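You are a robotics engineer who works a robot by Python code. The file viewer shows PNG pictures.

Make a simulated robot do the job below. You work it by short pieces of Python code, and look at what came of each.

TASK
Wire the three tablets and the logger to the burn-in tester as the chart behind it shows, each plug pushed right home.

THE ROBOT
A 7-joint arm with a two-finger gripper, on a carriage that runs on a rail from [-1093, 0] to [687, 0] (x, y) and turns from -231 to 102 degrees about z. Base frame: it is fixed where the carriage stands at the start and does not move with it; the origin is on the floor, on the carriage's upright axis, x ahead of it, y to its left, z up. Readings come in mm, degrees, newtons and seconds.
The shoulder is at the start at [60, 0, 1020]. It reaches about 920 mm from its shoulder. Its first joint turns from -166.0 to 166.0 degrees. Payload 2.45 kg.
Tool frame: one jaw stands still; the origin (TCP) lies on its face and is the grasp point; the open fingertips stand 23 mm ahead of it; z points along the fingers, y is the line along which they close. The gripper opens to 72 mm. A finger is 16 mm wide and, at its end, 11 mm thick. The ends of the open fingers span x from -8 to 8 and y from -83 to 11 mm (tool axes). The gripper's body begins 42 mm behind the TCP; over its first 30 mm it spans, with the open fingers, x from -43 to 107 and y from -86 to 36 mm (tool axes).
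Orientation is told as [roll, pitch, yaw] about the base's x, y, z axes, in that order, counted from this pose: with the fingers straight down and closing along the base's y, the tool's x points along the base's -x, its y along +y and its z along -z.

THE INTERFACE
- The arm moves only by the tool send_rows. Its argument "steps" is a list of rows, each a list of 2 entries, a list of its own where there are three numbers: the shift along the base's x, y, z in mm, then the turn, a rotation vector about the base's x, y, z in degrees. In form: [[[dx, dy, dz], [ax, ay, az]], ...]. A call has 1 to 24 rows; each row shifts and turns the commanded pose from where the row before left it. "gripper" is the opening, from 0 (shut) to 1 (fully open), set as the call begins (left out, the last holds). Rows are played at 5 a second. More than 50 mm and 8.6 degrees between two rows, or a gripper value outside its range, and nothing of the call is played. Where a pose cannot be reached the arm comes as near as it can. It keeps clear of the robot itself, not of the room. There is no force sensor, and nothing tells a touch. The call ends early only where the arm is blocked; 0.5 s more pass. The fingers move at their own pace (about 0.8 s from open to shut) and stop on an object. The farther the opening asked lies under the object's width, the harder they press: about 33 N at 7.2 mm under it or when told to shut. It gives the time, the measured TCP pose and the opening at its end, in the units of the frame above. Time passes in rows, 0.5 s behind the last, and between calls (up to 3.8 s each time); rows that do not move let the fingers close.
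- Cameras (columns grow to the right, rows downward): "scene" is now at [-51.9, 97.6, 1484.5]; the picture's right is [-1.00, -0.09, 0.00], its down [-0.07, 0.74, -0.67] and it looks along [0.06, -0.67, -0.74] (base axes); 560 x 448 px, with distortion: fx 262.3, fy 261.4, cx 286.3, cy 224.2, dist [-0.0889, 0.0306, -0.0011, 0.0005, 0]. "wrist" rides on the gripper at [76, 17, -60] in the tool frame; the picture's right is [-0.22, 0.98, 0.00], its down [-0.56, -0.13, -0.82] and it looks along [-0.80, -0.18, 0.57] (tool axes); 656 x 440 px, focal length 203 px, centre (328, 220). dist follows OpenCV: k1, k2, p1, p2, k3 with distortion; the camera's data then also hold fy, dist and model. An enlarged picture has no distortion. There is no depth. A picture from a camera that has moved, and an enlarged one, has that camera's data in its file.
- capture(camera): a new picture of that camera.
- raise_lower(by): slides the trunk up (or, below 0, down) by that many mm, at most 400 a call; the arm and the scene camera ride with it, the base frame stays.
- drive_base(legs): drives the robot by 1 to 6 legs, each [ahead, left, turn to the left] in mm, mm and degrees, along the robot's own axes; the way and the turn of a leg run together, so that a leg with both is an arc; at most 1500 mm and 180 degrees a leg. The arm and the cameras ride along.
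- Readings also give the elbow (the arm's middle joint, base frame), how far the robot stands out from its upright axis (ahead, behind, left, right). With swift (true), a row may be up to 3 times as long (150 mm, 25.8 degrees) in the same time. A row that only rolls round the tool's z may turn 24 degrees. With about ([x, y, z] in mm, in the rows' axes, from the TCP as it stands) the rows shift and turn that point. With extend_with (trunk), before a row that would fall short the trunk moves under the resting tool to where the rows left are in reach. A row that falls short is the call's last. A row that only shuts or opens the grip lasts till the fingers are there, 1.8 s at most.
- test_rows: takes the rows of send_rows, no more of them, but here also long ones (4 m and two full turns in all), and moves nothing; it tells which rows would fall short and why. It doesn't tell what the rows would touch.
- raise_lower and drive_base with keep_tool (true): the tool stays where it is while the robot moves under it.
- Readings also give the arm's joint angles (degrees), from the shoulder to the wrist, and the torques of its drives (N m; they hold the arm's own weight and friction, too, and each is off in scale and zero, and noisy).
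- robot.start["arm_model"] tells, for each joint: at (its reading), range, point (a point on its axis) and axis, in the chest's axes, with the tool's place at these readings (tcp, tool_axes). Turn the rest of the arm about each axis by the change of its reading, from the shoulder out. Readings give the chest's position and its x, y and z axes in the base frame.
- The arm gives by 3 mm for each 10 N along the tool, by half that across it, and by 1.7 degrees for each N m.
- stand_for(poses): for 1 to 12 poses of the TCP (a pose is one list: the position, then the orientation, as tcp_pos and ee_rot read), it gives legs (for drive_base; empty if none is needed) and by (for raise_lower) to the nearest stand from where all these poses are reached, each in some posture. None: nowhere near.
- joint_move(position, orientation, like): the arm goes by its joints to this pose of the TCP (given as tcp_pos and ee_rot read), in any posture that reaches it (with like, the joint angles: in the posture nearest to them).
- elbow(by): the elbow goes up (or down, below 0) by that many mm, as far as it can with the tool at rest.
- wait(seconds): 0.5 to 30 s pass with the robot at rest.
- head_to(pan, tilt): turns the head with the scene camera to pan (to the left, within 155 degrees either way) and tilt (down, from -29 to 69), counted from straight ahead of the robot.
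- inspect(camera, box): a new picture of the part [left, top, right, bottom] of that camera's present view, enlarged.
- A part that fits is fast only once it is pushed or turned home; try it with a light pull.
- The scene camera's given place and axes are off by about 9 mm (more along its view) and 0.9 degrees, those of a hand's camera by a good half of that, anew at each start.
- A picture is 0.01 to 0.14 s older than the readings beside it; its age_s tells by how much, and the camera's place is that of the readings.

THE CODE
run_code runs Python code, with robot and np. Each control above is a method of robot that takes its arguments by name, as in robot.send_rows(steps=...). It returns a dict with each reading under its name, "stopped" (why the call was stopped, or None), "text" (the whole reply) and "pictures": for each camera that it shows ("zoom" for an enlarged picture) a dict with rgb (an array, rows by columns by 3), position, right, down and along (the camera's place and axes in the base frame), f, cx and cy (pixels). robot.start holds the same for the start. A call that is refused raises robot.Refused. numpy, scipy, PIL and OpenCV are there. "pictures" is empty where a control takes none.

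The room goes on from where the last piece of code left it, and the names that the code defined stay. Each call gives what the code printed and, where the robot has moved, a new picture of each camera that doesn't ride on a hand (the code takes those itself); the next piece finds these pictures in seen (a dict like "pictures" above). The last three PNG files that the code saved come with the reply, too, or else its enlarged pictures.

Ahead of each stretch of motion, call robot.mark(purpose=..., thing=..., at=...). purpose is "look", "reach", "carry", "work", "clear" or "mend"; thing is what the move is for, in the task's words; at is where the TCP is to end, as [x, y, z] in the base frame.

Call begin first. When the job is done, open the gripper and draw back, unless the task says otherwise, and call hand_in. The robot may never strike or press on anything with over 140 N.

Request:
begin()

```text
The code runs in /workdir/runs/start0.
time_s: 0.0
tcp_pos: [-302.3, -192.6, 1119.0]
ee_rot: [0.0, 0.0, 0.0]
grip_width: 72.1
joint angles: [32.5, -31.3, -94.2, 107.5, -58.1, 86.7, -141.9]
joint torques: [-0.16, 11.68, 6.22, -6.84, 0.04, -0.09, 0.08]
elbow: [-139.4, 83.6, 1366.8]
trunk travel left (down, up): [-503.0, 87.0]
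robot x, y, heading: [-0.6, 4.0, 0.1]
stands out: [897.0, 1303.0, 218.0, 280.0]
chest position: [0.0, -0.3, 1020.4]
chest axes: [[1.0, 0.0, 0.0], [0.0, 1.0, 0.0], [0.0, 0.0, 1.0]]
head pan, tilt: [-84.7, 48.0]
at 0 s; pictures: scene
```

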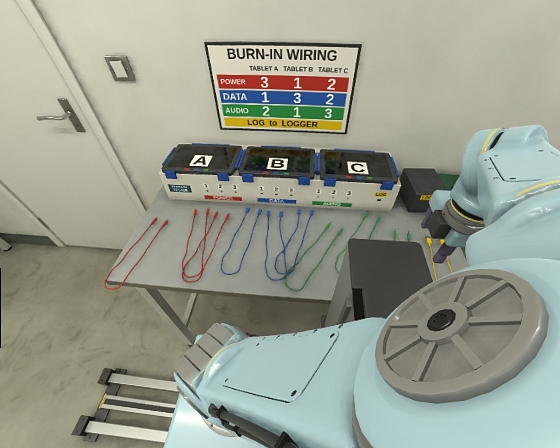

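```python
import json
print({k:(v if k!='pictures' else None) for k,v in robot.start.items()})
for k,v in robot.start['pictures'].items():
    print(k,{a:b for a,b in v.items() if a!='rgb'})
r=robot.inspect(camera='scene',box=[190,30,380,145])
r=robot.inspect(camera='scene',box=[150,130,310,230])
r=robot.inspect(camera='scene',box=[290,130,450,230])
print({a:b for a,b in r['pictures']['zoom'].items() if a!='rgb'}, r['pictures']['zoom']['rgb'].shape)
```

```text
{'stopped': None, 'text': 'time_s: 0.0\ntcp_pos: [-302.3, -192.6, 1119.0]\nee_rot: [0.0, 0.0, 0.0]\ngrip_width: 72.1\njoint angles: [32.5, -31.3, -94.2, 107.5, -58.1, 86.7, -141.9]\njoint torques: [-0.16, 11.68, 6.22, -6.84, 0.04, -0.09, 0.08]\nelbow: [-139.4, 83.6, 1366.8]\ntrunk travel left (down, up): [-503.0, 87.0]\nrobot x, y, heading: [-0.6, 4.0, 0.1]\nstands out: [897.0, 1303.0, 218.0, 280.0]\nchest position: [0.0, -0.3, 1020.4]\nchest axes: [[1.0, 0.0, 0.0], [0.0, 1.0, 0.0], [0.0, 0.0, 1.0]]\nhead pan, tilt: [-84.7, 48.0]', 'time_s': 0.0, 'tcp_pos': [-302.3, -192.6, 1119.0], 'ee_rot': [0.0, 0.0, 0.0], 'grip_width': 72.1, 'joint angles': [32.5, -31.3, -94.2, 107.5, -58.1, 86.7, -141.9], 'joint torques': [-0.16, 11.68, 6.22, -6.84, 0.04, -0.09, 0.08], 'elbow': [-139.4, 83.6, 1366.8], 'trunk travel left (down, up)': [-503.0, 87.0], 'robot x, y, heading': [-0.6, 4.0, 0.1], 'stands out': [897.0, 1303.0, 218.0, 280.0], 'chest position': [0.0, -0.3, 1020.4], 'chest axes': [[1.0, 0.0, 0.0], [0.0, 1.0, 0.0], [0.0, 0.0, 1.0]], 'head pan, tilt': [-84.7, 48.0], 'pictures': None, 'arm_model': {'at': [32.47, -31.3, -94.18, 107.52, -58.11, 86.73, -141.92], 'range': [[-164.0, 164.0], [-84.0, 118.0], [-147.0, 147.0], [2.0, 147.0], [-164.0, 164.0], [-164.0, 164.0], [-172.0, 172.0]], 'point': [[60.0, 0.0, -168.4], [60.0, 0.0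, 0.0], [6.6, 34.0, 104.0], [-140.4, 82.3, 345.4], [-207.7, -5.5, 345.7], [-302.2, -193.8, 281.1], [-302.2, -193.8, 211.1]], 'axis': [[0.0, 0.0, -1.0], [0.5369, 0.8437, 0.0], [-0.4383, 0.2789, 0.8544], [0.6798, -0.519, 0.5182], [-0.4288, -0.8545, -0.2933], [0.5339, -0.6816, -0.5004], [0.0001, 0.0004, -1.0]], 'slides': [False, False, False, False, False, False, False], 'tcp': [-302.1, -193.7, 99.5], 'tool_axes': [[-1.0, 0.0003, -0.0001], [0.0003, 1.0, 0.0004], [0.0001, 0.0004, -1.0]]}}
scene {'position': array([ -51.9,   97.6, 1484.5]), 'right': array([-0.9957, -0.0925,  0.    ]), 'down': array([-0.0688,  0.7403, -0.6687]), 'along': array([ 0.0619, -0.6658, -0.7435]), 'f': 262.3, 'cx': 286.3, 'cy': 224.2, 'fy': 261.4, 'dist': array([-0.0889,  0.0306, -0.0011,  0.0005,  0.    ]), 'model': 'radial', 'age_s': 0.123}
wrist {'position': array([-379.3, -178. , 1178.9]), 'right': array([0.2171, 0.9762, 0.0017]), 'down': array([ 0.5602, -0.1261,  0.8186]), 'along': array([ 0.7994, -0.1768, -0.5743]), 'f': 203.0, 'cx': 328.0, 'cy': 220.0, 'age_s': 0.128}
{'position': array([ -51.9,   97.6, 1484.5]), 'right': array([-0.9957, -0.0925,  0.    ]), 'down': array([-0.0688,  0.7403, -0.6687]), 'along': array([ 0.0619, -0.6658, -0.7435]), 'f': 882.1, 'cx': -12.4, 'cy': 377.5, 'age_s': 0.123} (445, 560, 3)
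at 0 s; pictures: 002_zoom.png, 003_zoom.png, 004_zoom.png
```

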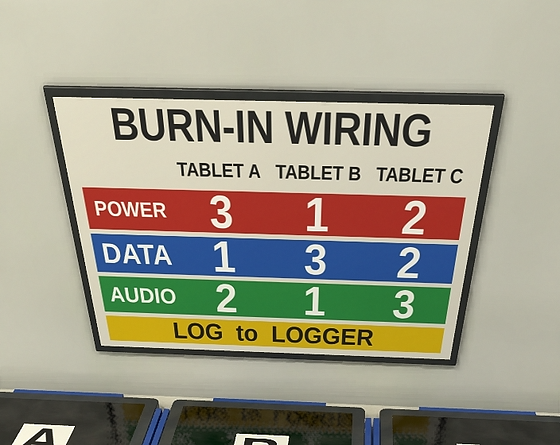

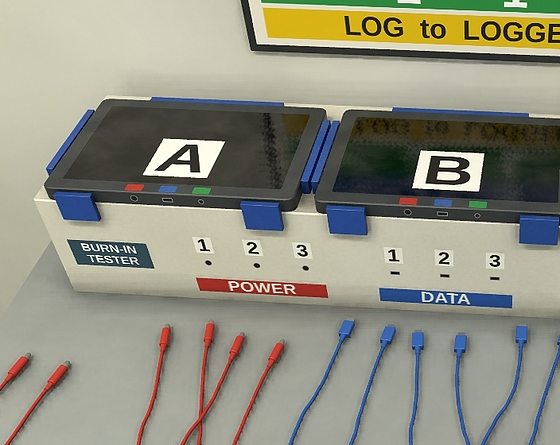

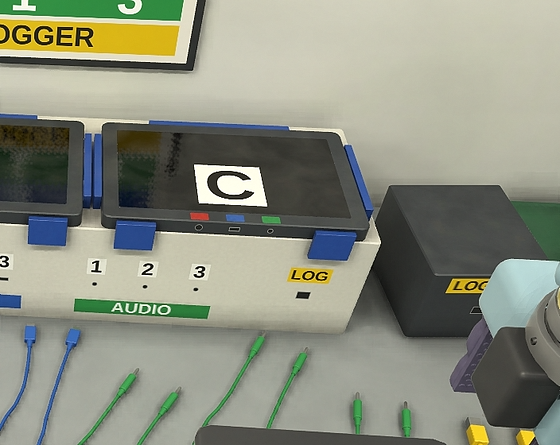

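```python
from PIL import Image
def save(p,name,scale=1):
    im=Image.fromarray(np.asarray(p['rgb']).astype(np.uint8))
    if scale!=1: im=im.resize((int(im.width*scale),int(im.height*scale)),Image.LANCZOS)
    im.save(name)
r=robot.inspect(camera='scene',box=[90,190,250,310]); save(r['pictures']['zoom'],'a.png',1.6)
r=robot.inspect(camera='scene',box=[240,190,460,310]); save(r['pictures']['zoom'],'b.png',1.6)
r=robot.capture(camera='wrist'); save(r['pictures']['wrist'],'c.png',1.5)
print(r['text'])
```

```text
taken
at 0 s; pictures: a.png, b.png, c.png
```

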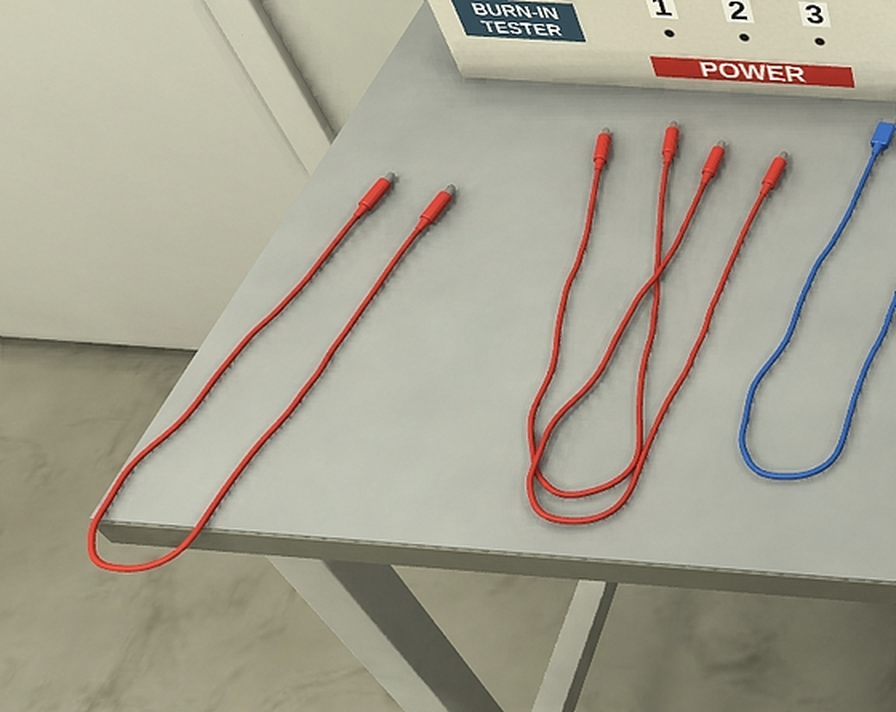

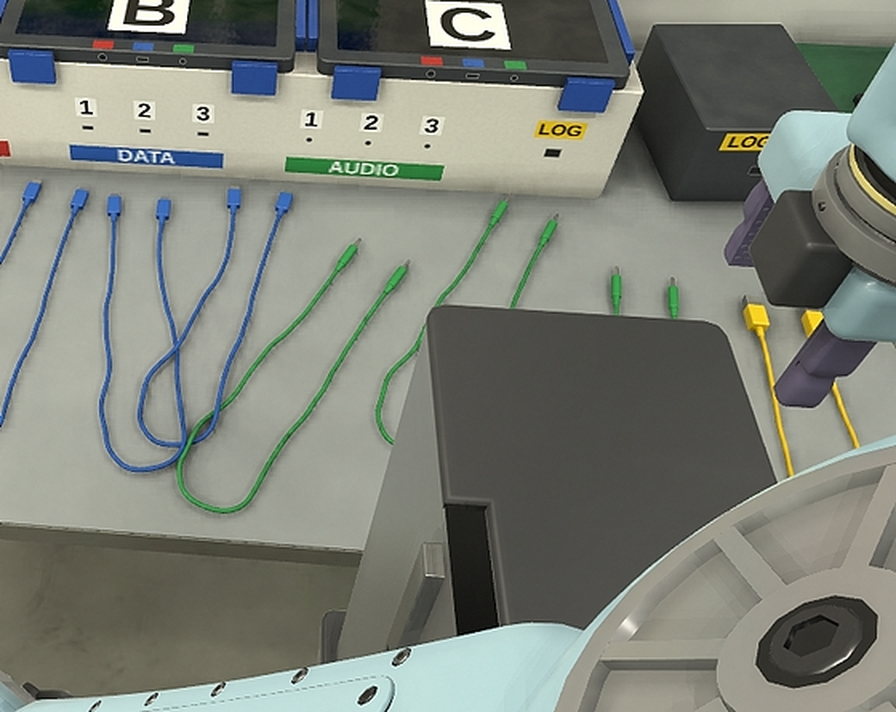

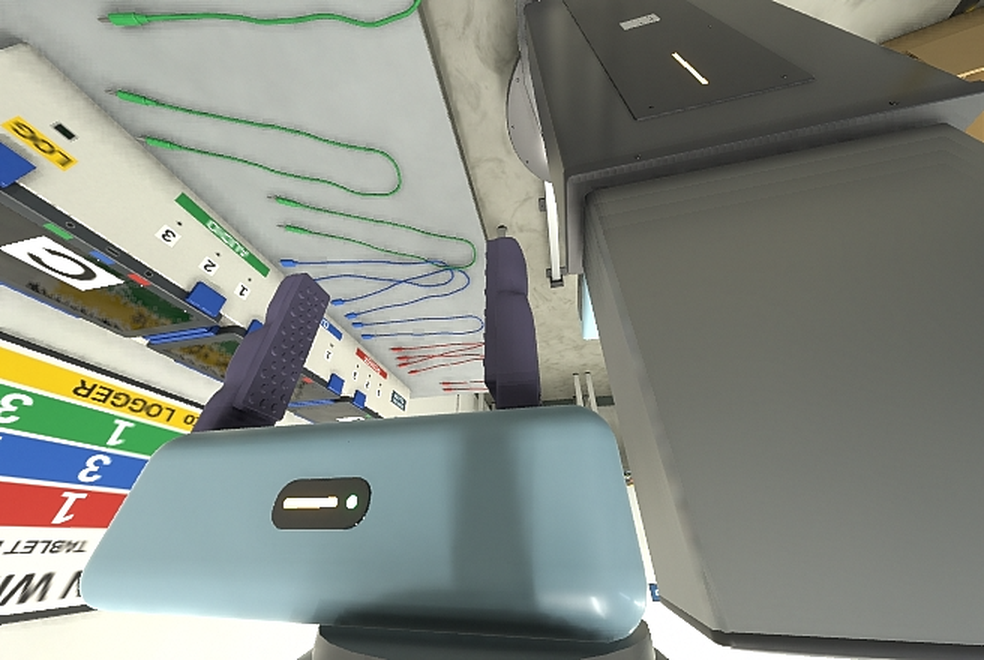

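```python
import cv2
from scipy.spatial.transform import Rotation as Rot
np.set_printoptions(precision=2,suppress=True,linewidth=160)
def meta(p): return {a:b for a,b in p.items() if a!='rgb'}
def ray(p,u,v):
    if 'dist' in p and p.get('dist') is not None:
        K=np.array([[p['f'],0,p['cx']],[0,p['fy'],p['cy']],[0,0,1.]])
        x,y=cv2.undistortPoints(np.array([[[u,v]]],float),K,np.array(p['dist'])).ravel()
    else: x,y=(u-p['cx'])/p['f'],(v-p['cy'])/p['f']
    d=np.array(p['right'])*x+np.array(p['down'])*y+np.array(p['along'])
    return np.array(p['position'],float),d/np.linalg.norm(d)
def tri(rs):
    A=np.zeros((3,3));b=np.zeros(3)
    for o,d in rs:
        M=np.eye(3)-np.outer(d,d);A+=M;b+=M@o
    X=np.linalg.solve(A,b)
    return X,[float(np.linalg.norm(np.cross(X-o,d))) for o,d in rs]
def onplane(r,ax,val):
    o,d=r; return o+d*(val-o[ax])/d[ax]
def zoom(cam,box):
    return robot.inspect(camera=cam,box=[int(b) for b in box])['pictures']['zoom']
s1=zoom('scene',[310,150,403,225]); save(s1,'a.png',1.6)
w1=zoom('wrist',[0,40,200,220]); save(w1,'b.png',1.4)
w2=zoom('wrist',[150,150,330,300]); save(w2,'c.png',1.4)
print(meta(s1),s1['rgb'].shape);print(meta(w1),w1['rgb'].shape);print(meta(w2),w2['rgb'].shape)
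```

```text
{'position': array([ -51.9,   97.6, 1484.5]), 'right': array([-1.  , -0.09,  0.  ]), 'down': array([-0.07,  0.74, -0.67]), 'along': array([ 0.06, -0.67, -0.74]), 'f': 1518.5, 'cx': -134.1, 'cy': 440.3, 'age_s': 0.123} (445, 560, 3)
{'position': array([-379.3, -178. , 1178.9]), 'right': array([0.22, 0.98, 0.  ]), 'down': array([ 0.56, -0.13,  0.82]), 'along': array([ 0.8 , -0.18, -0.57]), 'f': 496.2, 'cx': 801.8, 'cy': 440.0, 'age_s': 0.128} (440, 656, 3)
{'position': array([-379.3, -178. , 1178.9]), 'right': array([0.22, 0.98, 0.  ]), 'down': array([ 0.56, -0.13,  0.82]), 'along': array([ 0.8 , -0.18, -0.57]), 'f': 595.4, 'cx': 586.1, 'cy': 205.3, 'age_s': 0.128} (440, 656, 3)
at 0 s; pictures: a.png, b.png, c.png
```

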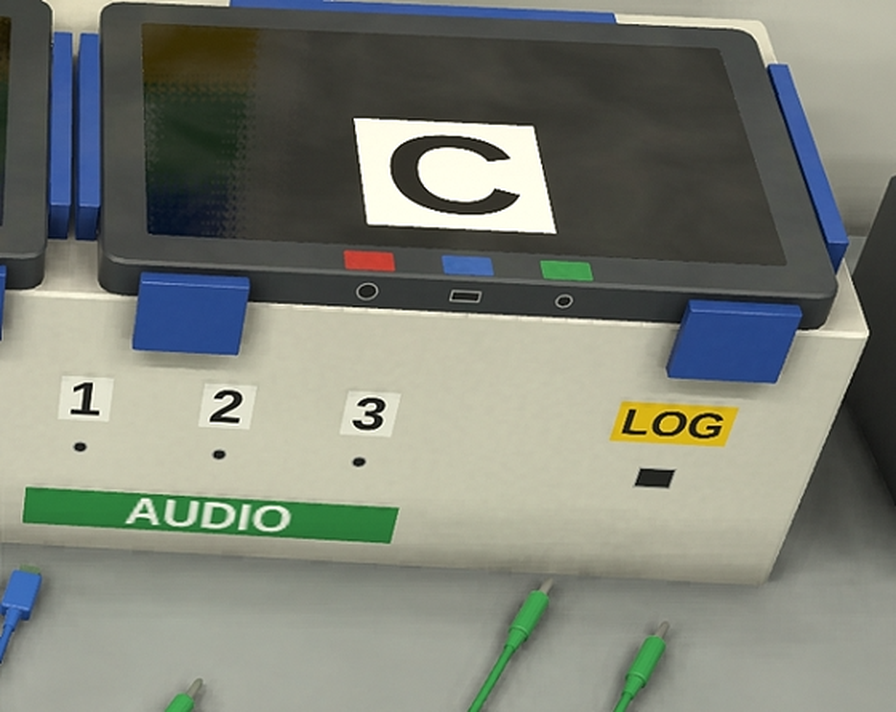

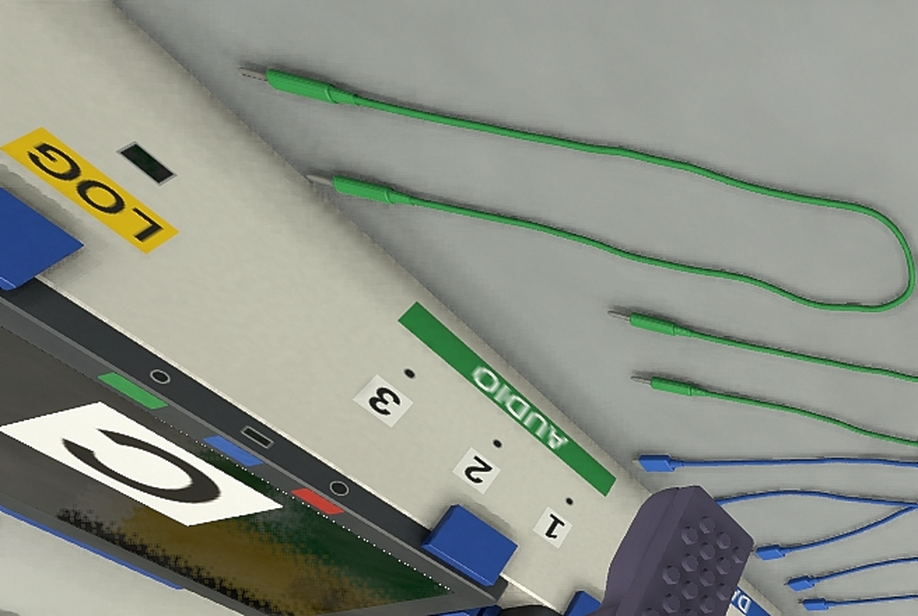

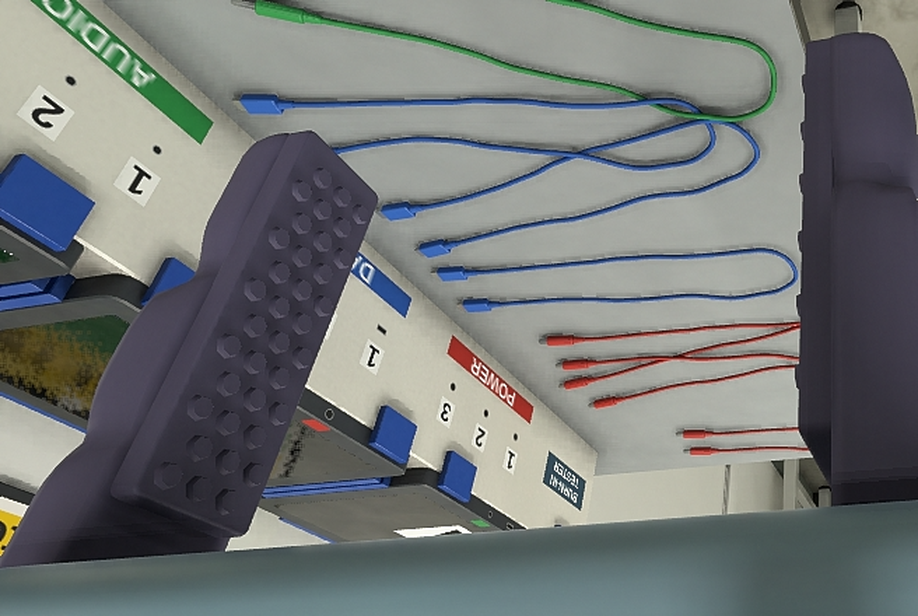

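```python
def R(p,u,v,s=1): return ray(p,(u+.5)/s-.5,(v+.5)/s-.5)
pairs={'LOG':((654,478),(146,163)),'A3':((359,462),(409,373)),'A2':((219,454),(497,443)),'A1':((80,447),(569,501)),
'Cg':((564,301),(160,376)),'Cb':((465,296),(257,436)),'Cr':((367,291),(340,488)),
'g4tip':((666,623),(240,70)),'g3tip':((550,579),(308,178)),'g2tip':((200,680),(610,312))}
for k,(a,b) in pairs.items():
    print(k,*tri([R(s1,*a,1.6),R(w1,*b,1.4)]))
```

```text
LOG [-336.59 -662.83  810.99] [0.6881403506002854, 0.6881403506003082]
A3 [-217.4  -660.87  811.38] [0.5882961406574289, 0.5882961406578479]
A2 [-160.43 -660.71  810.94] [0.43148369989063184, 0.43148369989059404]
A1 [-103.52 -660.25  810.77] [0.6567381377056913, 0.6567381377058327]
Cg [-279.85 -661.74  898.46] [0.5388525201616, 0.5388525201613875]
Cb [-242.66 -662.03  897.8 ] [0.4561140956978397, 0.4561140956975156]
Cr [-205.29 -660.71  898.41] [0.366359170597794, 0.36635917059755463]
g4tip [-350.65 -632.13  758.29] [0.18148092452736198, 0.18148092452718173]
g3tip [-305.76 -653.94  759.09] [0.8621978965410516, 0.862197896541117]
g2tip [-167.68 -636.81  684.85] [9.955022369230802, 9.955022369230871]
at 0 s; pictures: none, as the robot has not moved
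```

```python
s2=zoom('scene',[155,150,248,225]); save(s2,'a.png',1.6)
s3=zoom('scene',[235,150,328,225]); save(s3,'b.png',1.6)
s4=zoom('scene',[375,175,468,250]); save(s4,'c.png',1.6)
```

```text
at 0 s; pictures: a.png, b.png, c.png
```

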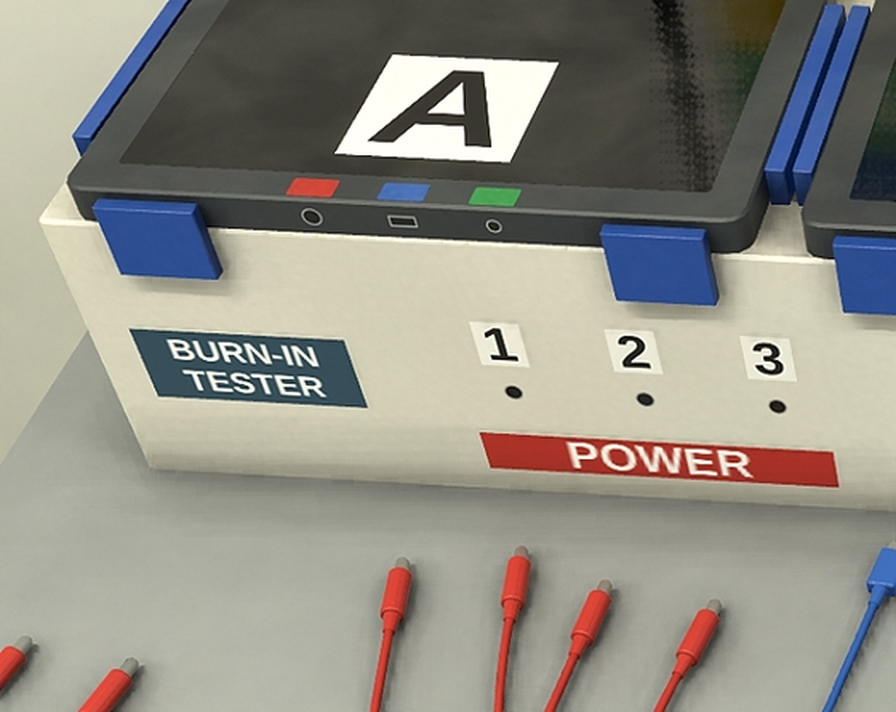

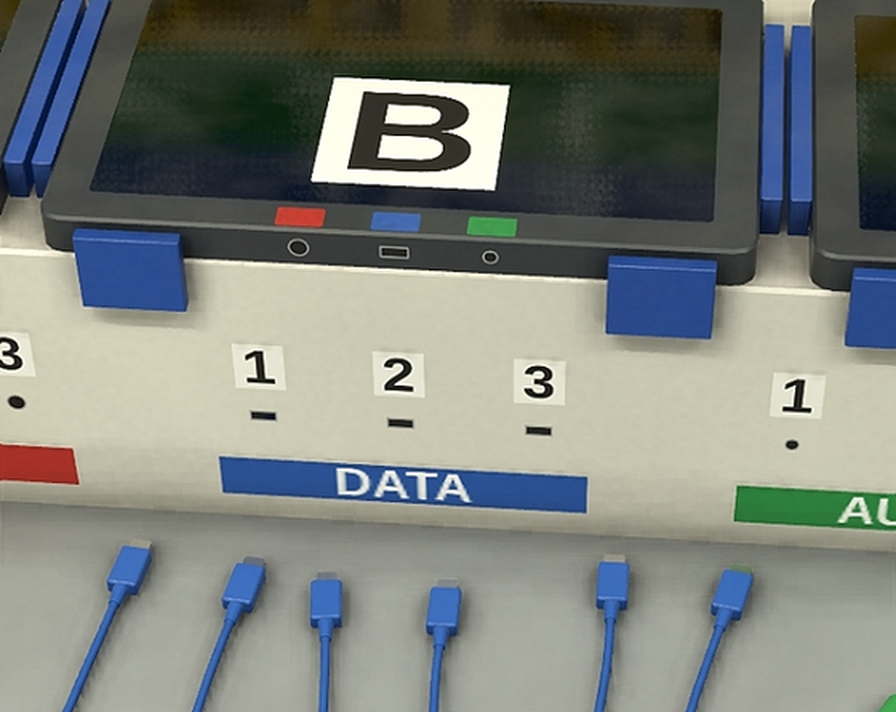

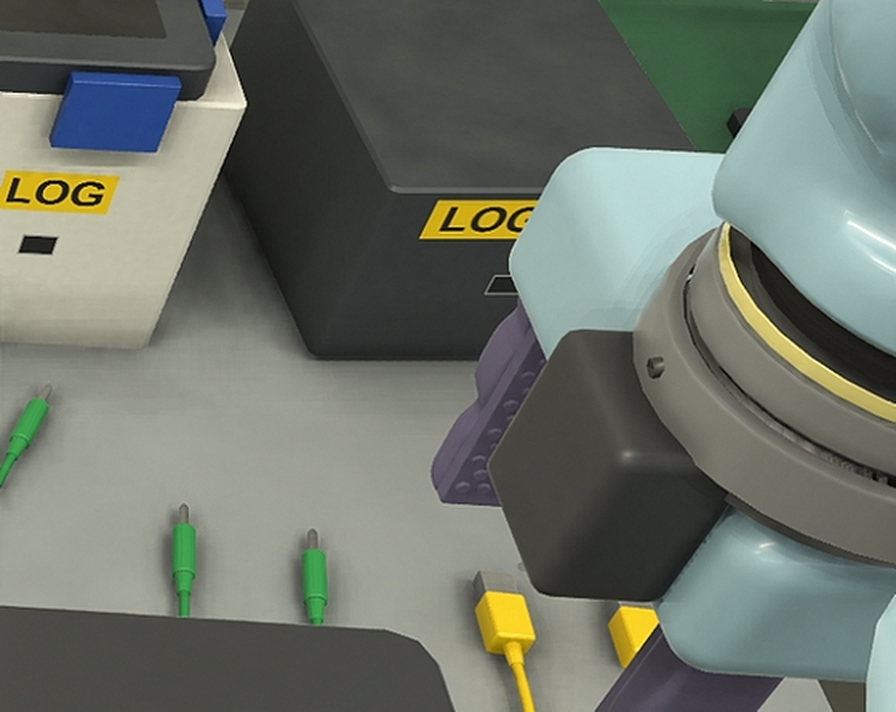

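```python
for nm,p,uv in [('Ar',s2,(312,216)),('Ab',s2,(402,221)),('Ag',s2,(493,226)),('P1',s2,(513,392)),('P2',s2,(645,399)),('P3',s2,(777,406)),
 ('Br',s3,(298,247)),('Bb',s3,(394,252)),('Bg',s3,(490,257)),('D1',s3,(263,415)),('D2',s3,(400,423)),('D3',s3,(538,431)),('A1',s3,(792,444))]:
    z=898.3 if nm[1] in 'rbg' else 811
    print(nm,onplane(R(p,*uv,1.6),1,-661),onplane(R(p,*uv,1.6),2,z))
for nm,p,uv in [('tester corner L',s2,(150,467)),('tester corner R',s4,(145,347)),('logger L',s4,(314,358)),('logger R',s4,(470,359))]:
    print(nm,onplane(R(p,*uv,1.6),2,754))
def proj(p,X):
    X=np.atleast_2d(X)-np.array(p['position'])
    c=np.stack([X@np.array(p['right']),X@np.array(p['down']),X@np.array(p['along'])],1)
    x=c[:,0]/c[:,2];y=c[:,1]/c[:,2]
    if p.get('dist') is not None:
        k1,k2,p1,p2,k3=p['dist'];r2=x*x+y*y;f=1+k1*r2+k2*r2**2+k3*r2**3
        x,y=x*f+2*p1*x*y+p2*(r2+2*x*x),y*f+p1*(r2+2*y*y)+2*p2*x*y
    uv=np.stack([x*p['f']+p['cx'],y*p.get('fy',p['f'])+p['cy']],1)
    uv[c[:,2]<=1]=-1e4
    return uv
def ortho(ps,x0,x1,y0,y1,z,s,grid=50):
    # picture: left=+x, up=-y
    W=int((x1-x0)*s);H=int((y1-y0)*s)
    xs=x1-(np.arange(W)+.5)/s; ys=y0+(np.arange(H)+.5)/s
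    XX,YY=np.meshgrid(xs,ys);P=np.stack([XX.ravel(),YY.ravel(),np.full(XX.size,z)],1)
    out=np.zeros((H,W,3),np.uint8)
    for p in ps:
        uv=proj(p,P).reshape(H,W,2).astype(np.float32);h,w=p['rgb'].shape[:2]
        im=cv2.remap(np.asarray(p['rgb']).astype(np.uint8),uv[...,0],uv[...,1],cv2.INTER_CUBIC)
        m=(uv[...,0]>1)&(uv[...,0]<w-2)&(uv[...,1]>1)&(uv[...,1]<h-2)
        out[m]=im[m]
    if grid:
        for gx in np.arange(np.ceil(x0/grid)*grid,x1,grid):
            u=int((x1-gx)*s);cv2.line(out,(u,0),(u,8),(255,0,255),1);cv2.putText(out,str(int(gx)),(u-12,20),0,.35,(255,0,255),1)
            for gy in np.arange(np.ceil(y0/grid)*grid,y1,grid):
                cv2.circle(out,(u,int((gy-y0)*s)),1,(255,0,255),-1)
        for gy in np.arange(np.ceil(y0/grid)*grid,y1,grid):
            v=int((gy-y0)*s);cv2.putText(out,str(int(gy)),(2,v+4),0,.35,(255,0,255),1)
    return out
tiles=[zoom('scene',[x,y,x+112,y+90]) for x in (90,190,290,390) for y in (180,240)]
Image.fromarray(ortho(tiles,-720,720,-720,-220,758,1.1)).save('a.png')
```

```text
Ar [ 396.52 -661.    892.54] [ 392.16 -653.62  898.3 ]
Ab [ 359.32 -661.    892.65] [ 355.39 -653.76  898.3 ]
Ag [ 321.89 -661.    892.78] [ 318.4  -653.93  898.3 ]
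P1 [ 333.99 -661.    804.94] [ 330.55 -654.24  811.  ]
P2 [ 276.28 -661.    805.63] [ 273.69 -655.    811.  ]
P3 [ 219.03 -661.    806.31] [ 217.16 -655.76  811.  ]
Br [  94.98 -661.    894.94] [  94.15 -656.67  898.3 ]
Bb [  57.55 -661.    895.2 ] [  56.98 -657.01  898.3 ]
Bg [  20.32 -661.    895.46] [  19.97 -657.34  898.3 ]
D1 [ 114.86 -661.    807.34] [ 113.96 -656.9   811.  ]
D2 [  57.74 -661.    807.62] [  57.19 -657.21  811.  ]
D3 [   0.62 -661.    807.93] [   0.38 -657.55  811.  ]
A1 [-103.34 -661.    809.43] [-103.22 -659.23  811.  ]
tester corner L [ 508.99 -653.22  754.  ]
tester corner R [-397.35 -663.83  754.  ]
logger L [-469.1  -663.75  754.  ]
logger R [-536.25 -669.38  754.  ]
at 0 s; pictures: a.png
```

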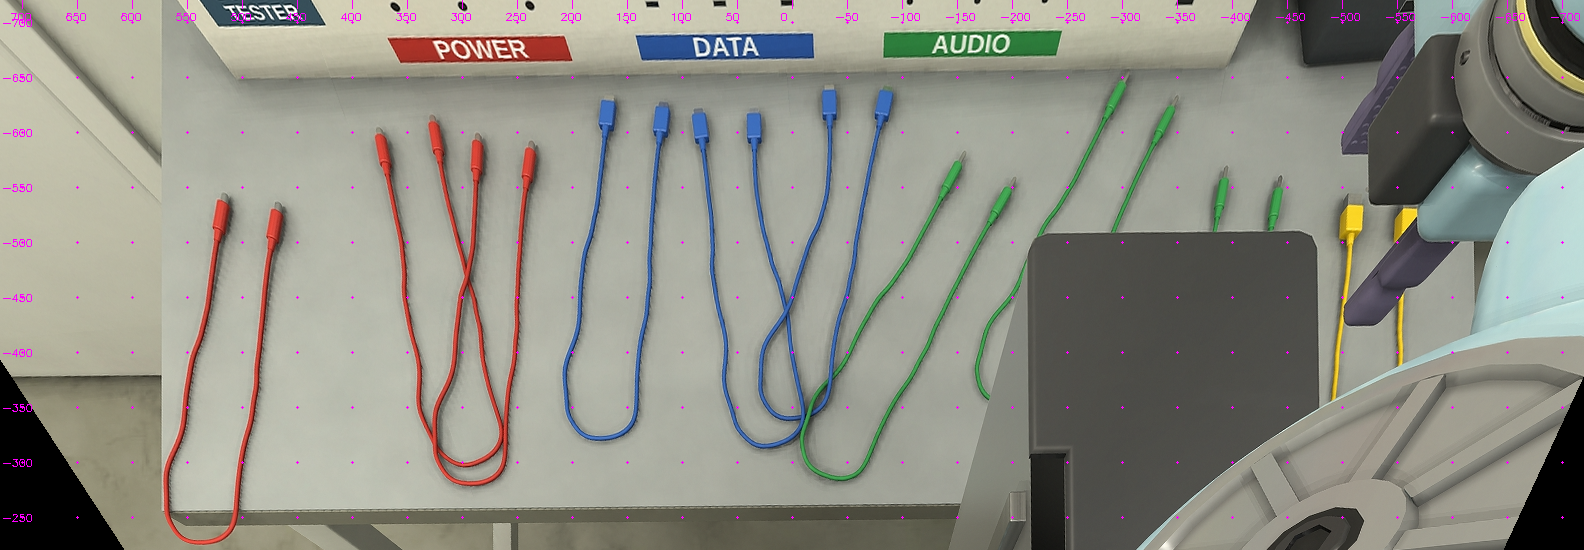

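```python
g1=zoom('scene',[405,115,560,275]); save(g1,'a.png',1.8)
g2=zoom('wrist',[120,140,400,320]); save(g2,'b.png',1.8)
g3=zoom('wrist',[0,50,110,124]); save(g3,'c.png',1.5)
```

```text
at 0 s; pictures: a.png, b.png, c.png
```

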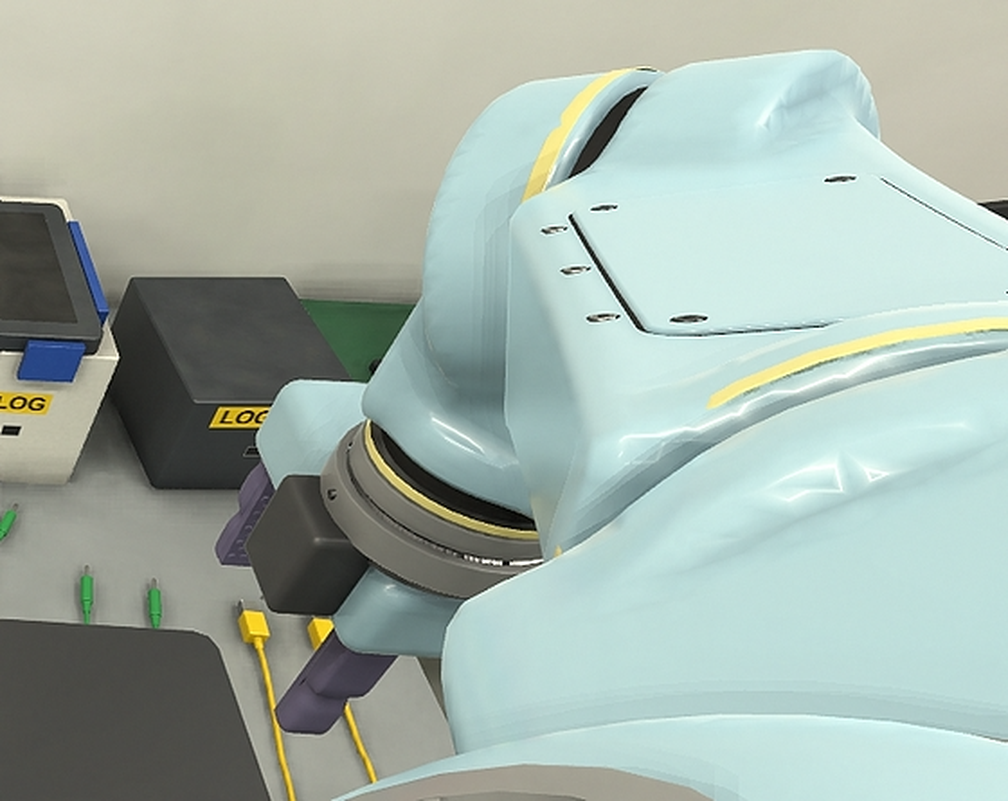

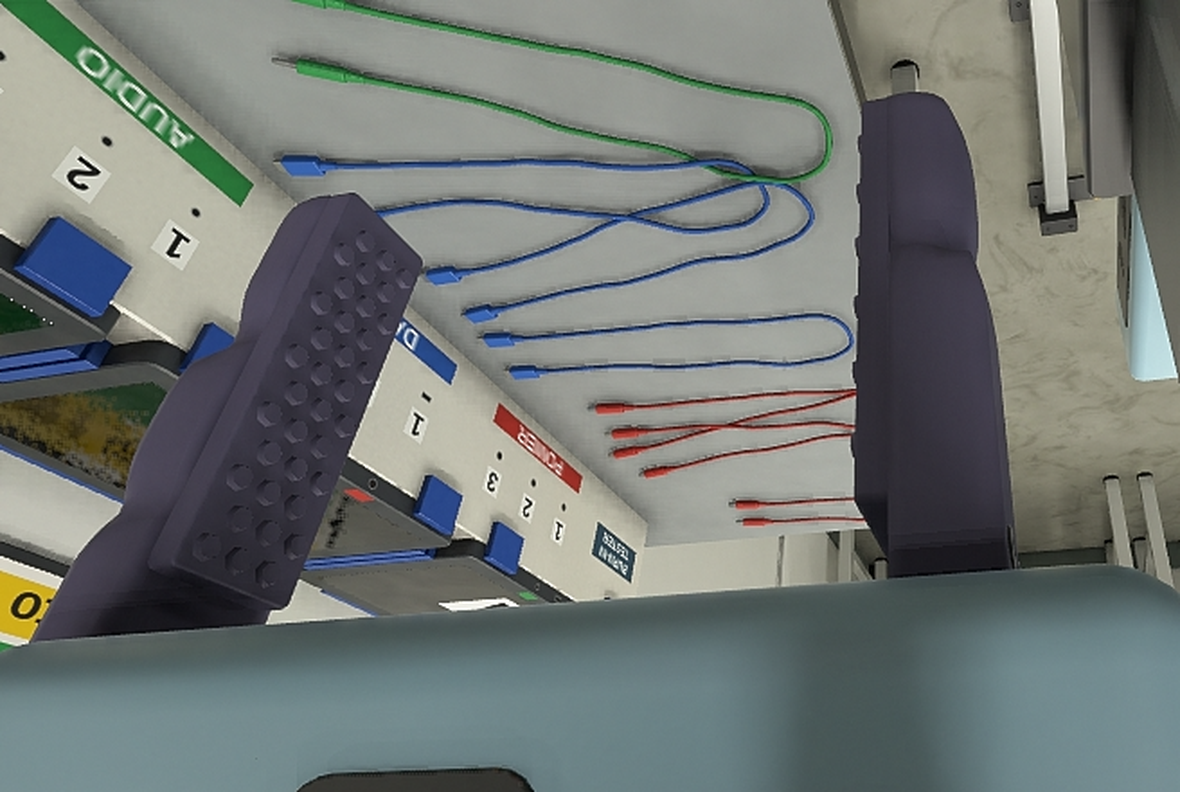

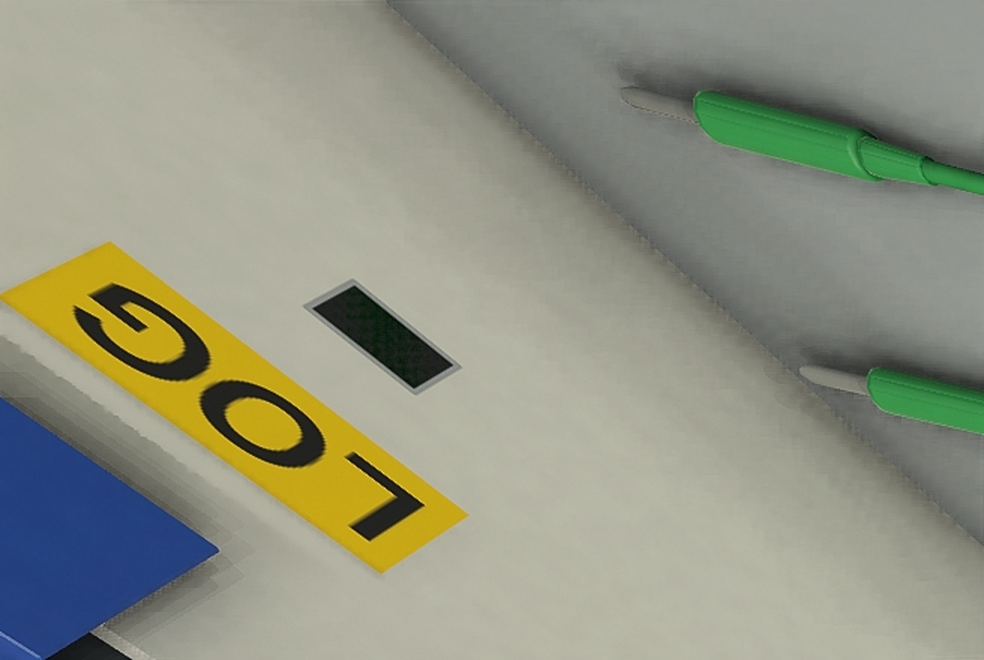

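```python
R0=np.diag([-1.,1,-1])
def Rt(rpy): return Rot.from_euler('xyz',rpy,degrees=True).as_matrix()@R0
def rpy_of(M): return Rot.from_matrix(M@R0.T).as_euler('xyz',degrees=True)
def drawbox(im,p,T,t,lo,hi,col,s=1):
    c=np.array([[x,y,z] for x in (lo[0],hi[0]) for y in (lo[1],hi[1]) for z in (lo[2],hi[2])],float)
    uv=(proj(p,c@T.T+t)+.5)*s-.5
    for i in range(8):
        for j in (1,2,4):
            if not i&j: cv2.line(im,tuple(np.round(uv[i]*16).astype(int)),tuple(np.round(uv[i|j]*16).astype(int)),col,1,cv2.LINE_AA,4)
def big(p,s): return cv2.resize(np.asarray(p['rgb']).astype(np.uint8),None,fx=s,fy=s,interpolation=cv2.INTER_CUBIC)
T=Rt(robot.start['ee_rot']);t=np.array(robot.start['tcp_pos'])
g1=zoom('scene',[410,175,515,270])
im=big(g1,2)
drawbox(im,g1,T,t,(-8,0,-23),(8,11,23),(255,0,0),2);drawbox(im,g1,T,t,(-8,-83,-23),(8,-72,23),(255,0,0),2)
drawbox(im,g1,T,t,(-43,-86,-72),(18,36,-42),(0,200,0),2)
Image.fromarray(im).save('a.png')
im=big(g2,2)
drawbox(im,g2,T,t,(-8,0,-23),(8,11,23),(255,0,0),2);drawbox(im,g2,T,t,(-8,-83,-23),(8,-72,23),(255,0,0),2)
drawbox(im,g2,T,t,(-18,-86,-72),(18,36,-42),(0,200,0),2)
Image.fromarray(im).save('b.png')
```

```text
at 0 s; pictures: a.png, b.png
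```

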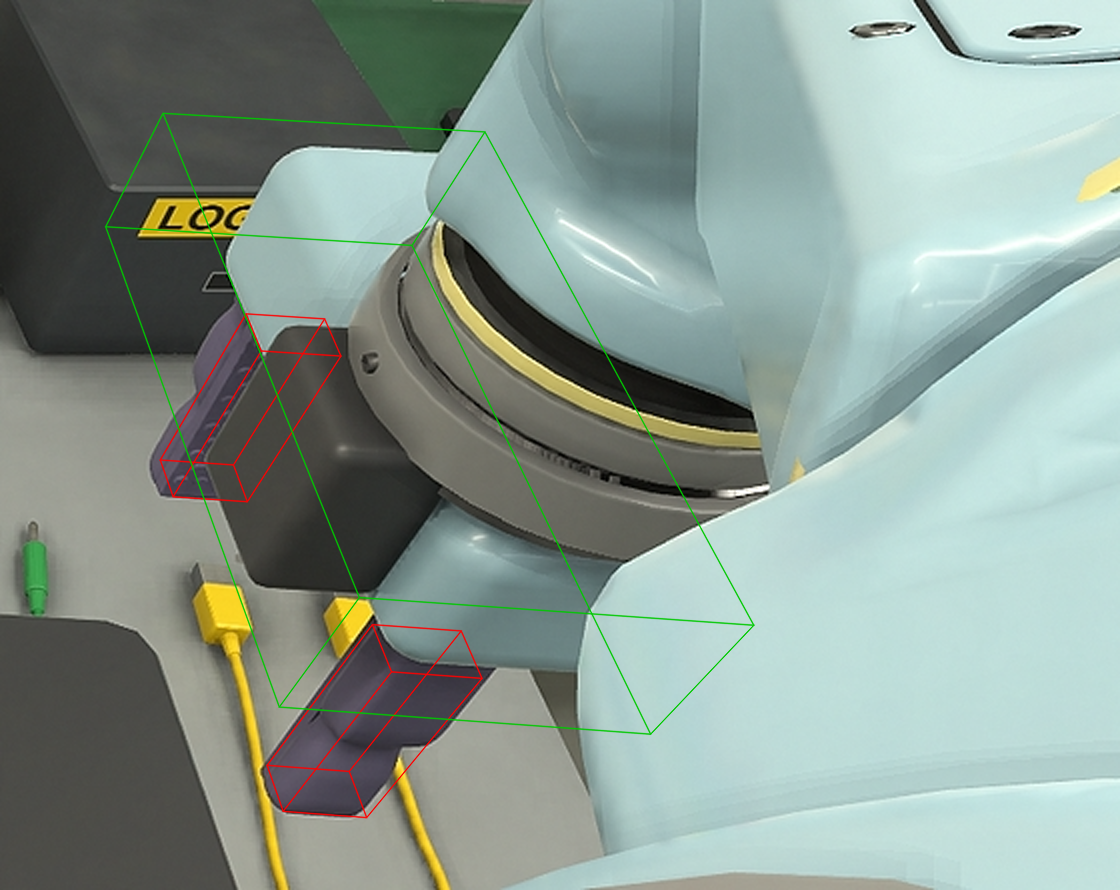

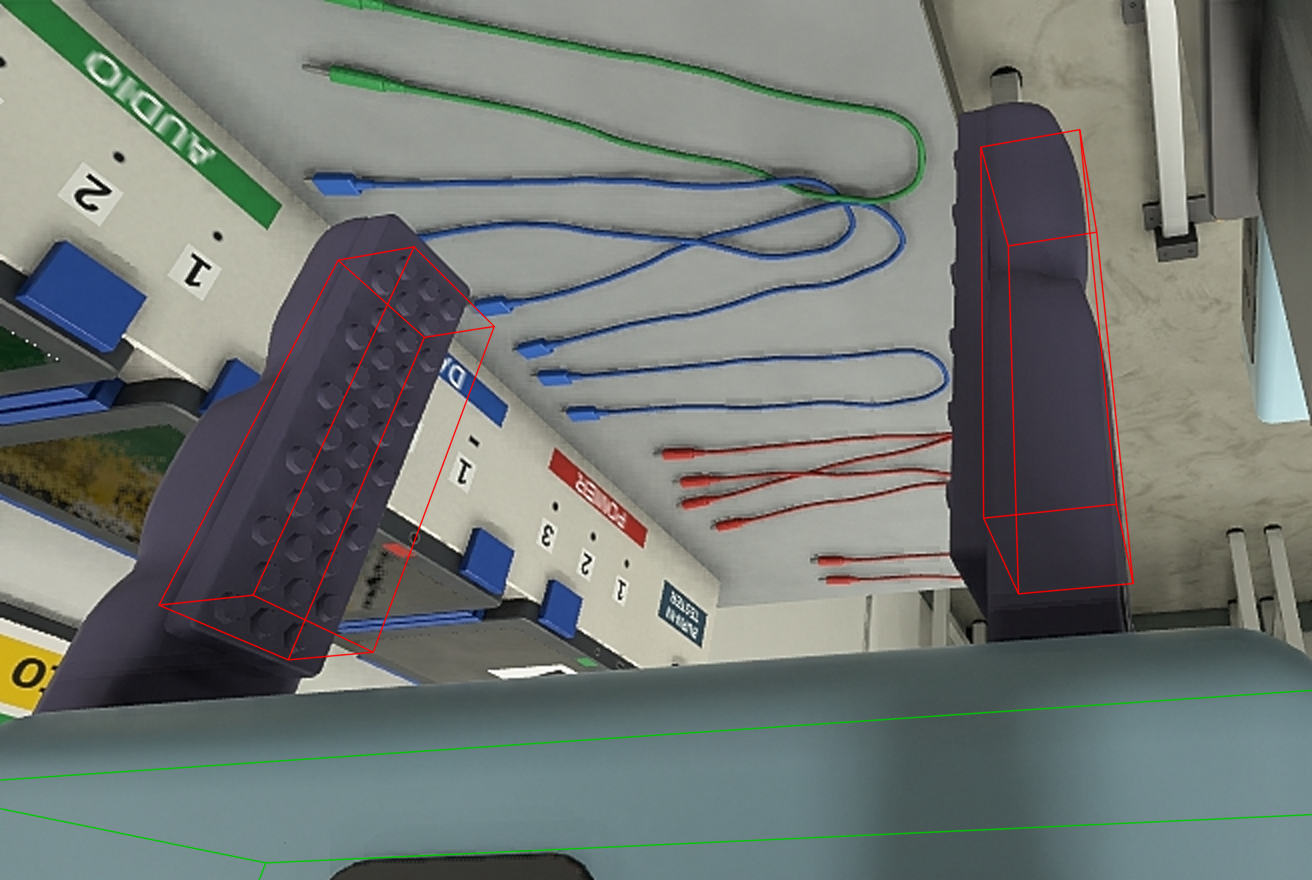

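```python
for k,(a,b) in {'clipC_R bottom-left front':((669,377),(83,245)),'clipC_L bottom-right front':((236,354),(456,505)),'clipC_L top-right front':((249,283),(424,544)),'clipC_L bottom-left front':((133,348),(516,547)),
  'LOGlabel br':((724,446),(43,128)),'LOGlabel bl':((610,440),(178,231)),'AUDIO br':((392,543),(417,302)),'AUDIO bl':((22,523),(615,478))}.items():
    print(k,*tri([R(s1,*a,1.6),R(w1,*b,1.4)]))
AM=robot.start['arm_model']
def fk(q,chest):
    M=np.eye(3);p=np.zeros(3);pts=[];axs=[]
    for i in range(7):
        a=np.array(AM['axis'][i]);a/=np.linalg.norm(a);c=np.array(AM['point'][i])
        pts.append(M@c+p+chest);axs.append(M@a)
        Ri=Rot.from_rotvec(a*np.radians(q[i]-AM['at'][i])).as_matrix()
        p=p+M@(c-Ri@c);M=M@Ri
    return M@np.array(AM['tcp'])+p+chest, M@np.array(AM['tool_axes']).T, np.array(pts),np.array(axs)
from scipy.optimize import least_squares
def Tg(t,yaw=0):
    # camera behind the plug; plug points along -y turned by yaw; lean t
    s,c=np.sin(np.radians(t)),np.cos(np.radians(t))
    M=np.array([[0,c,-s],[1,0,0],[0,-s,-c]]).T
    return Rot.from_euler('z',yaw,degrees=True).as_matrix()@M
def ik(pos,M,chest,q0,j3=None):
    def f(q):
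        p,T,_,_=fk(q,chest)
        return np.r_[p-pos,200*Rot.from_matrix(T@M.T).as_rotvec(),0.05*(q[2]-(q0[2] if j3 is None else j3))]
    r=least_squares(f,q0);return r.x,np.abs(r.fun[:6]).max()
print(rpy_of(Tg(30)))
for dz in (0,-150,-250):
  for dx in (-300,-150,0,150,300):
    q,e=ik(np.array([60+dx,-632,828.]),Tg(30),np.array([0,0,1020.+dz]),np.array([90,40,0,90,0,30,0.]))
    print(dz,dx,q,round(e,2))
print(robot.stand_for(poses=[[[-337,-630,828],list(rpy_of(Tg(30)))],[[-560,-500,775],list(rpy_of(Tg(30)))]])['text'])
```

```text
clipC_R bottom-left front [-325.86 -655.27  869.94] [0.63271448757663, 0.6327144875764142]
clipC_L bottom-right front [-159.58 -656.04  868.57] [1.1006253957058567, 1.1006253957058316]
clipC_L top-right front [-159.95 -658.01  901.29] [0.5445306950133961, 0.5445306950133939]
clipC_L bottom-left front [-119.18 -654.43  869.73] [1.0193625301170757, 1.0193625301169567]
LOGlabel br [-358.59 -661.46  831.28] [0.5432330447281586, 0.5432330447281768]
LOGlabel bl [-313.87 -661.57  830.77] [0.6083736686160581, 0.6083736686159542]
AUDIO br [-238.35 -658.79  768.94] [0.4846246876173821, 0.4846246876175362]
AUDIO bl [ -82.94 -661.58  764.87] [1.007100636343968, 1.007100636343758]
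[  0. -30. -90.]
0 -300 [119.01  59.25   0.    77.41  34.96  24.96 -71.2 ] 0.0
0 -150 [105.5   53.26   0.    92.66  54.5   10.57 -72.97] 0.0
0 0 [90.01 51.43 -0.   97.55  0.26  1.19 -0.86] 0.0
0 150 [ 74.52  53.26   0.    92.66 -59.74  10.56  67.6 ] 0.0
0 300 [ 61.01  59.25  -0.    77.43 -47.57  24.94  58.53] 0.0
-150 -300 [119.01  46.71   0.    74.52  14.9   40.2  -57.26] 0.0
-150 -150 [105.5   39.2    0.    90.02  13.31  26.57 -38.82] 0.0
-150 0 [90.01 36.77  0.   94.94 -5.3  21.15 -5.38] 0.0
-150 150 [ 74.52  39.19  -0.    90.02 -26.74  26.56  25.29] 0.0
-150 300 [ 61.01  46.71  -0.    74.53 -35.62  40.18  36.48] 0.0
-250 -300 [119.01  41.66  -0.    66.14   4.78  54.92 -53.68] 0.0
-250 -150 [105.5   32.88   0.    82.62   2.25  41.97 -35.02] 0.0
-250 0 [90.01 30.06 -0.   87.69 -9.6  37.42 -9.64] 0.0
-250 150 [ 74.52  32.88  -0.    82.63 -23.93  41.96  13.26] 0.0
-250 300 [ 61.01  41.66   0.    66.16 -33.89  54.9   24.51] 0.0
Traceback (most recent call last):
  File "code9", line 29, in <module>
    print(robot.stand_for(poses=[[[-337,-630,828],list(rpy_of(Tg(30)))],[[-560,-500,775],list(rpy_of(Tg(30)))]])['text'])
          ~~~~~~~~~~~~~~~^^^^^^^^^^^^^^^^^^^^^^^^^^^^^^^^^^^^^^^^^^^^^^^^^^^^^^^^^^^^^^^^^^^^^^^^^^^^^^^^^^^^^^^
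Refused: a pose must be a list of 6 entries
at 0 s; pictures: none, as the robot has not moved
```

```python
o=[0,-30,-90]
print(robot.stand_for(poses=[[-337,-630,828]+o,[-560,-500,775]+o])['text'])
print(robot.stand_for(poses=[[-337,-630,828]+o,[-560,-500,775]+o,[330,-630,828]+o])['text'])
print(robot.test_rows(steps=[[[-200,-250,-150],list(np.degrees(Rot.from_matrix(Tg(30)@R0.T).as_rotvec()))]])['text'])
y1=zoom('scene',[415,225,465,285]); save(y1,'a.png',1.6)
y2=zoom('scene',[0,300,280,448]); save(y2,'b.png',1.6)
y3=zoom('wrist',[300,0,656,240]); save(y3,'c.png',1.4)
```

```text
legs: [[-225.0, 0.0, 0.0]]
by: 0.0
legs: [[-150.0, 0.0, 0.0], [0.0, 0.0, -15.0]]
by: 0.0
would fall short: row 1 (row 1: the arm would meet the robot's body; short by 256.0 mm and 68.0 degrees; another posture of the arm reaches the last pose; with extend_with the robot looks for a place from which the rows are in reach)
at 0 s; pictures: scene, a.png, b.png, c.png
```

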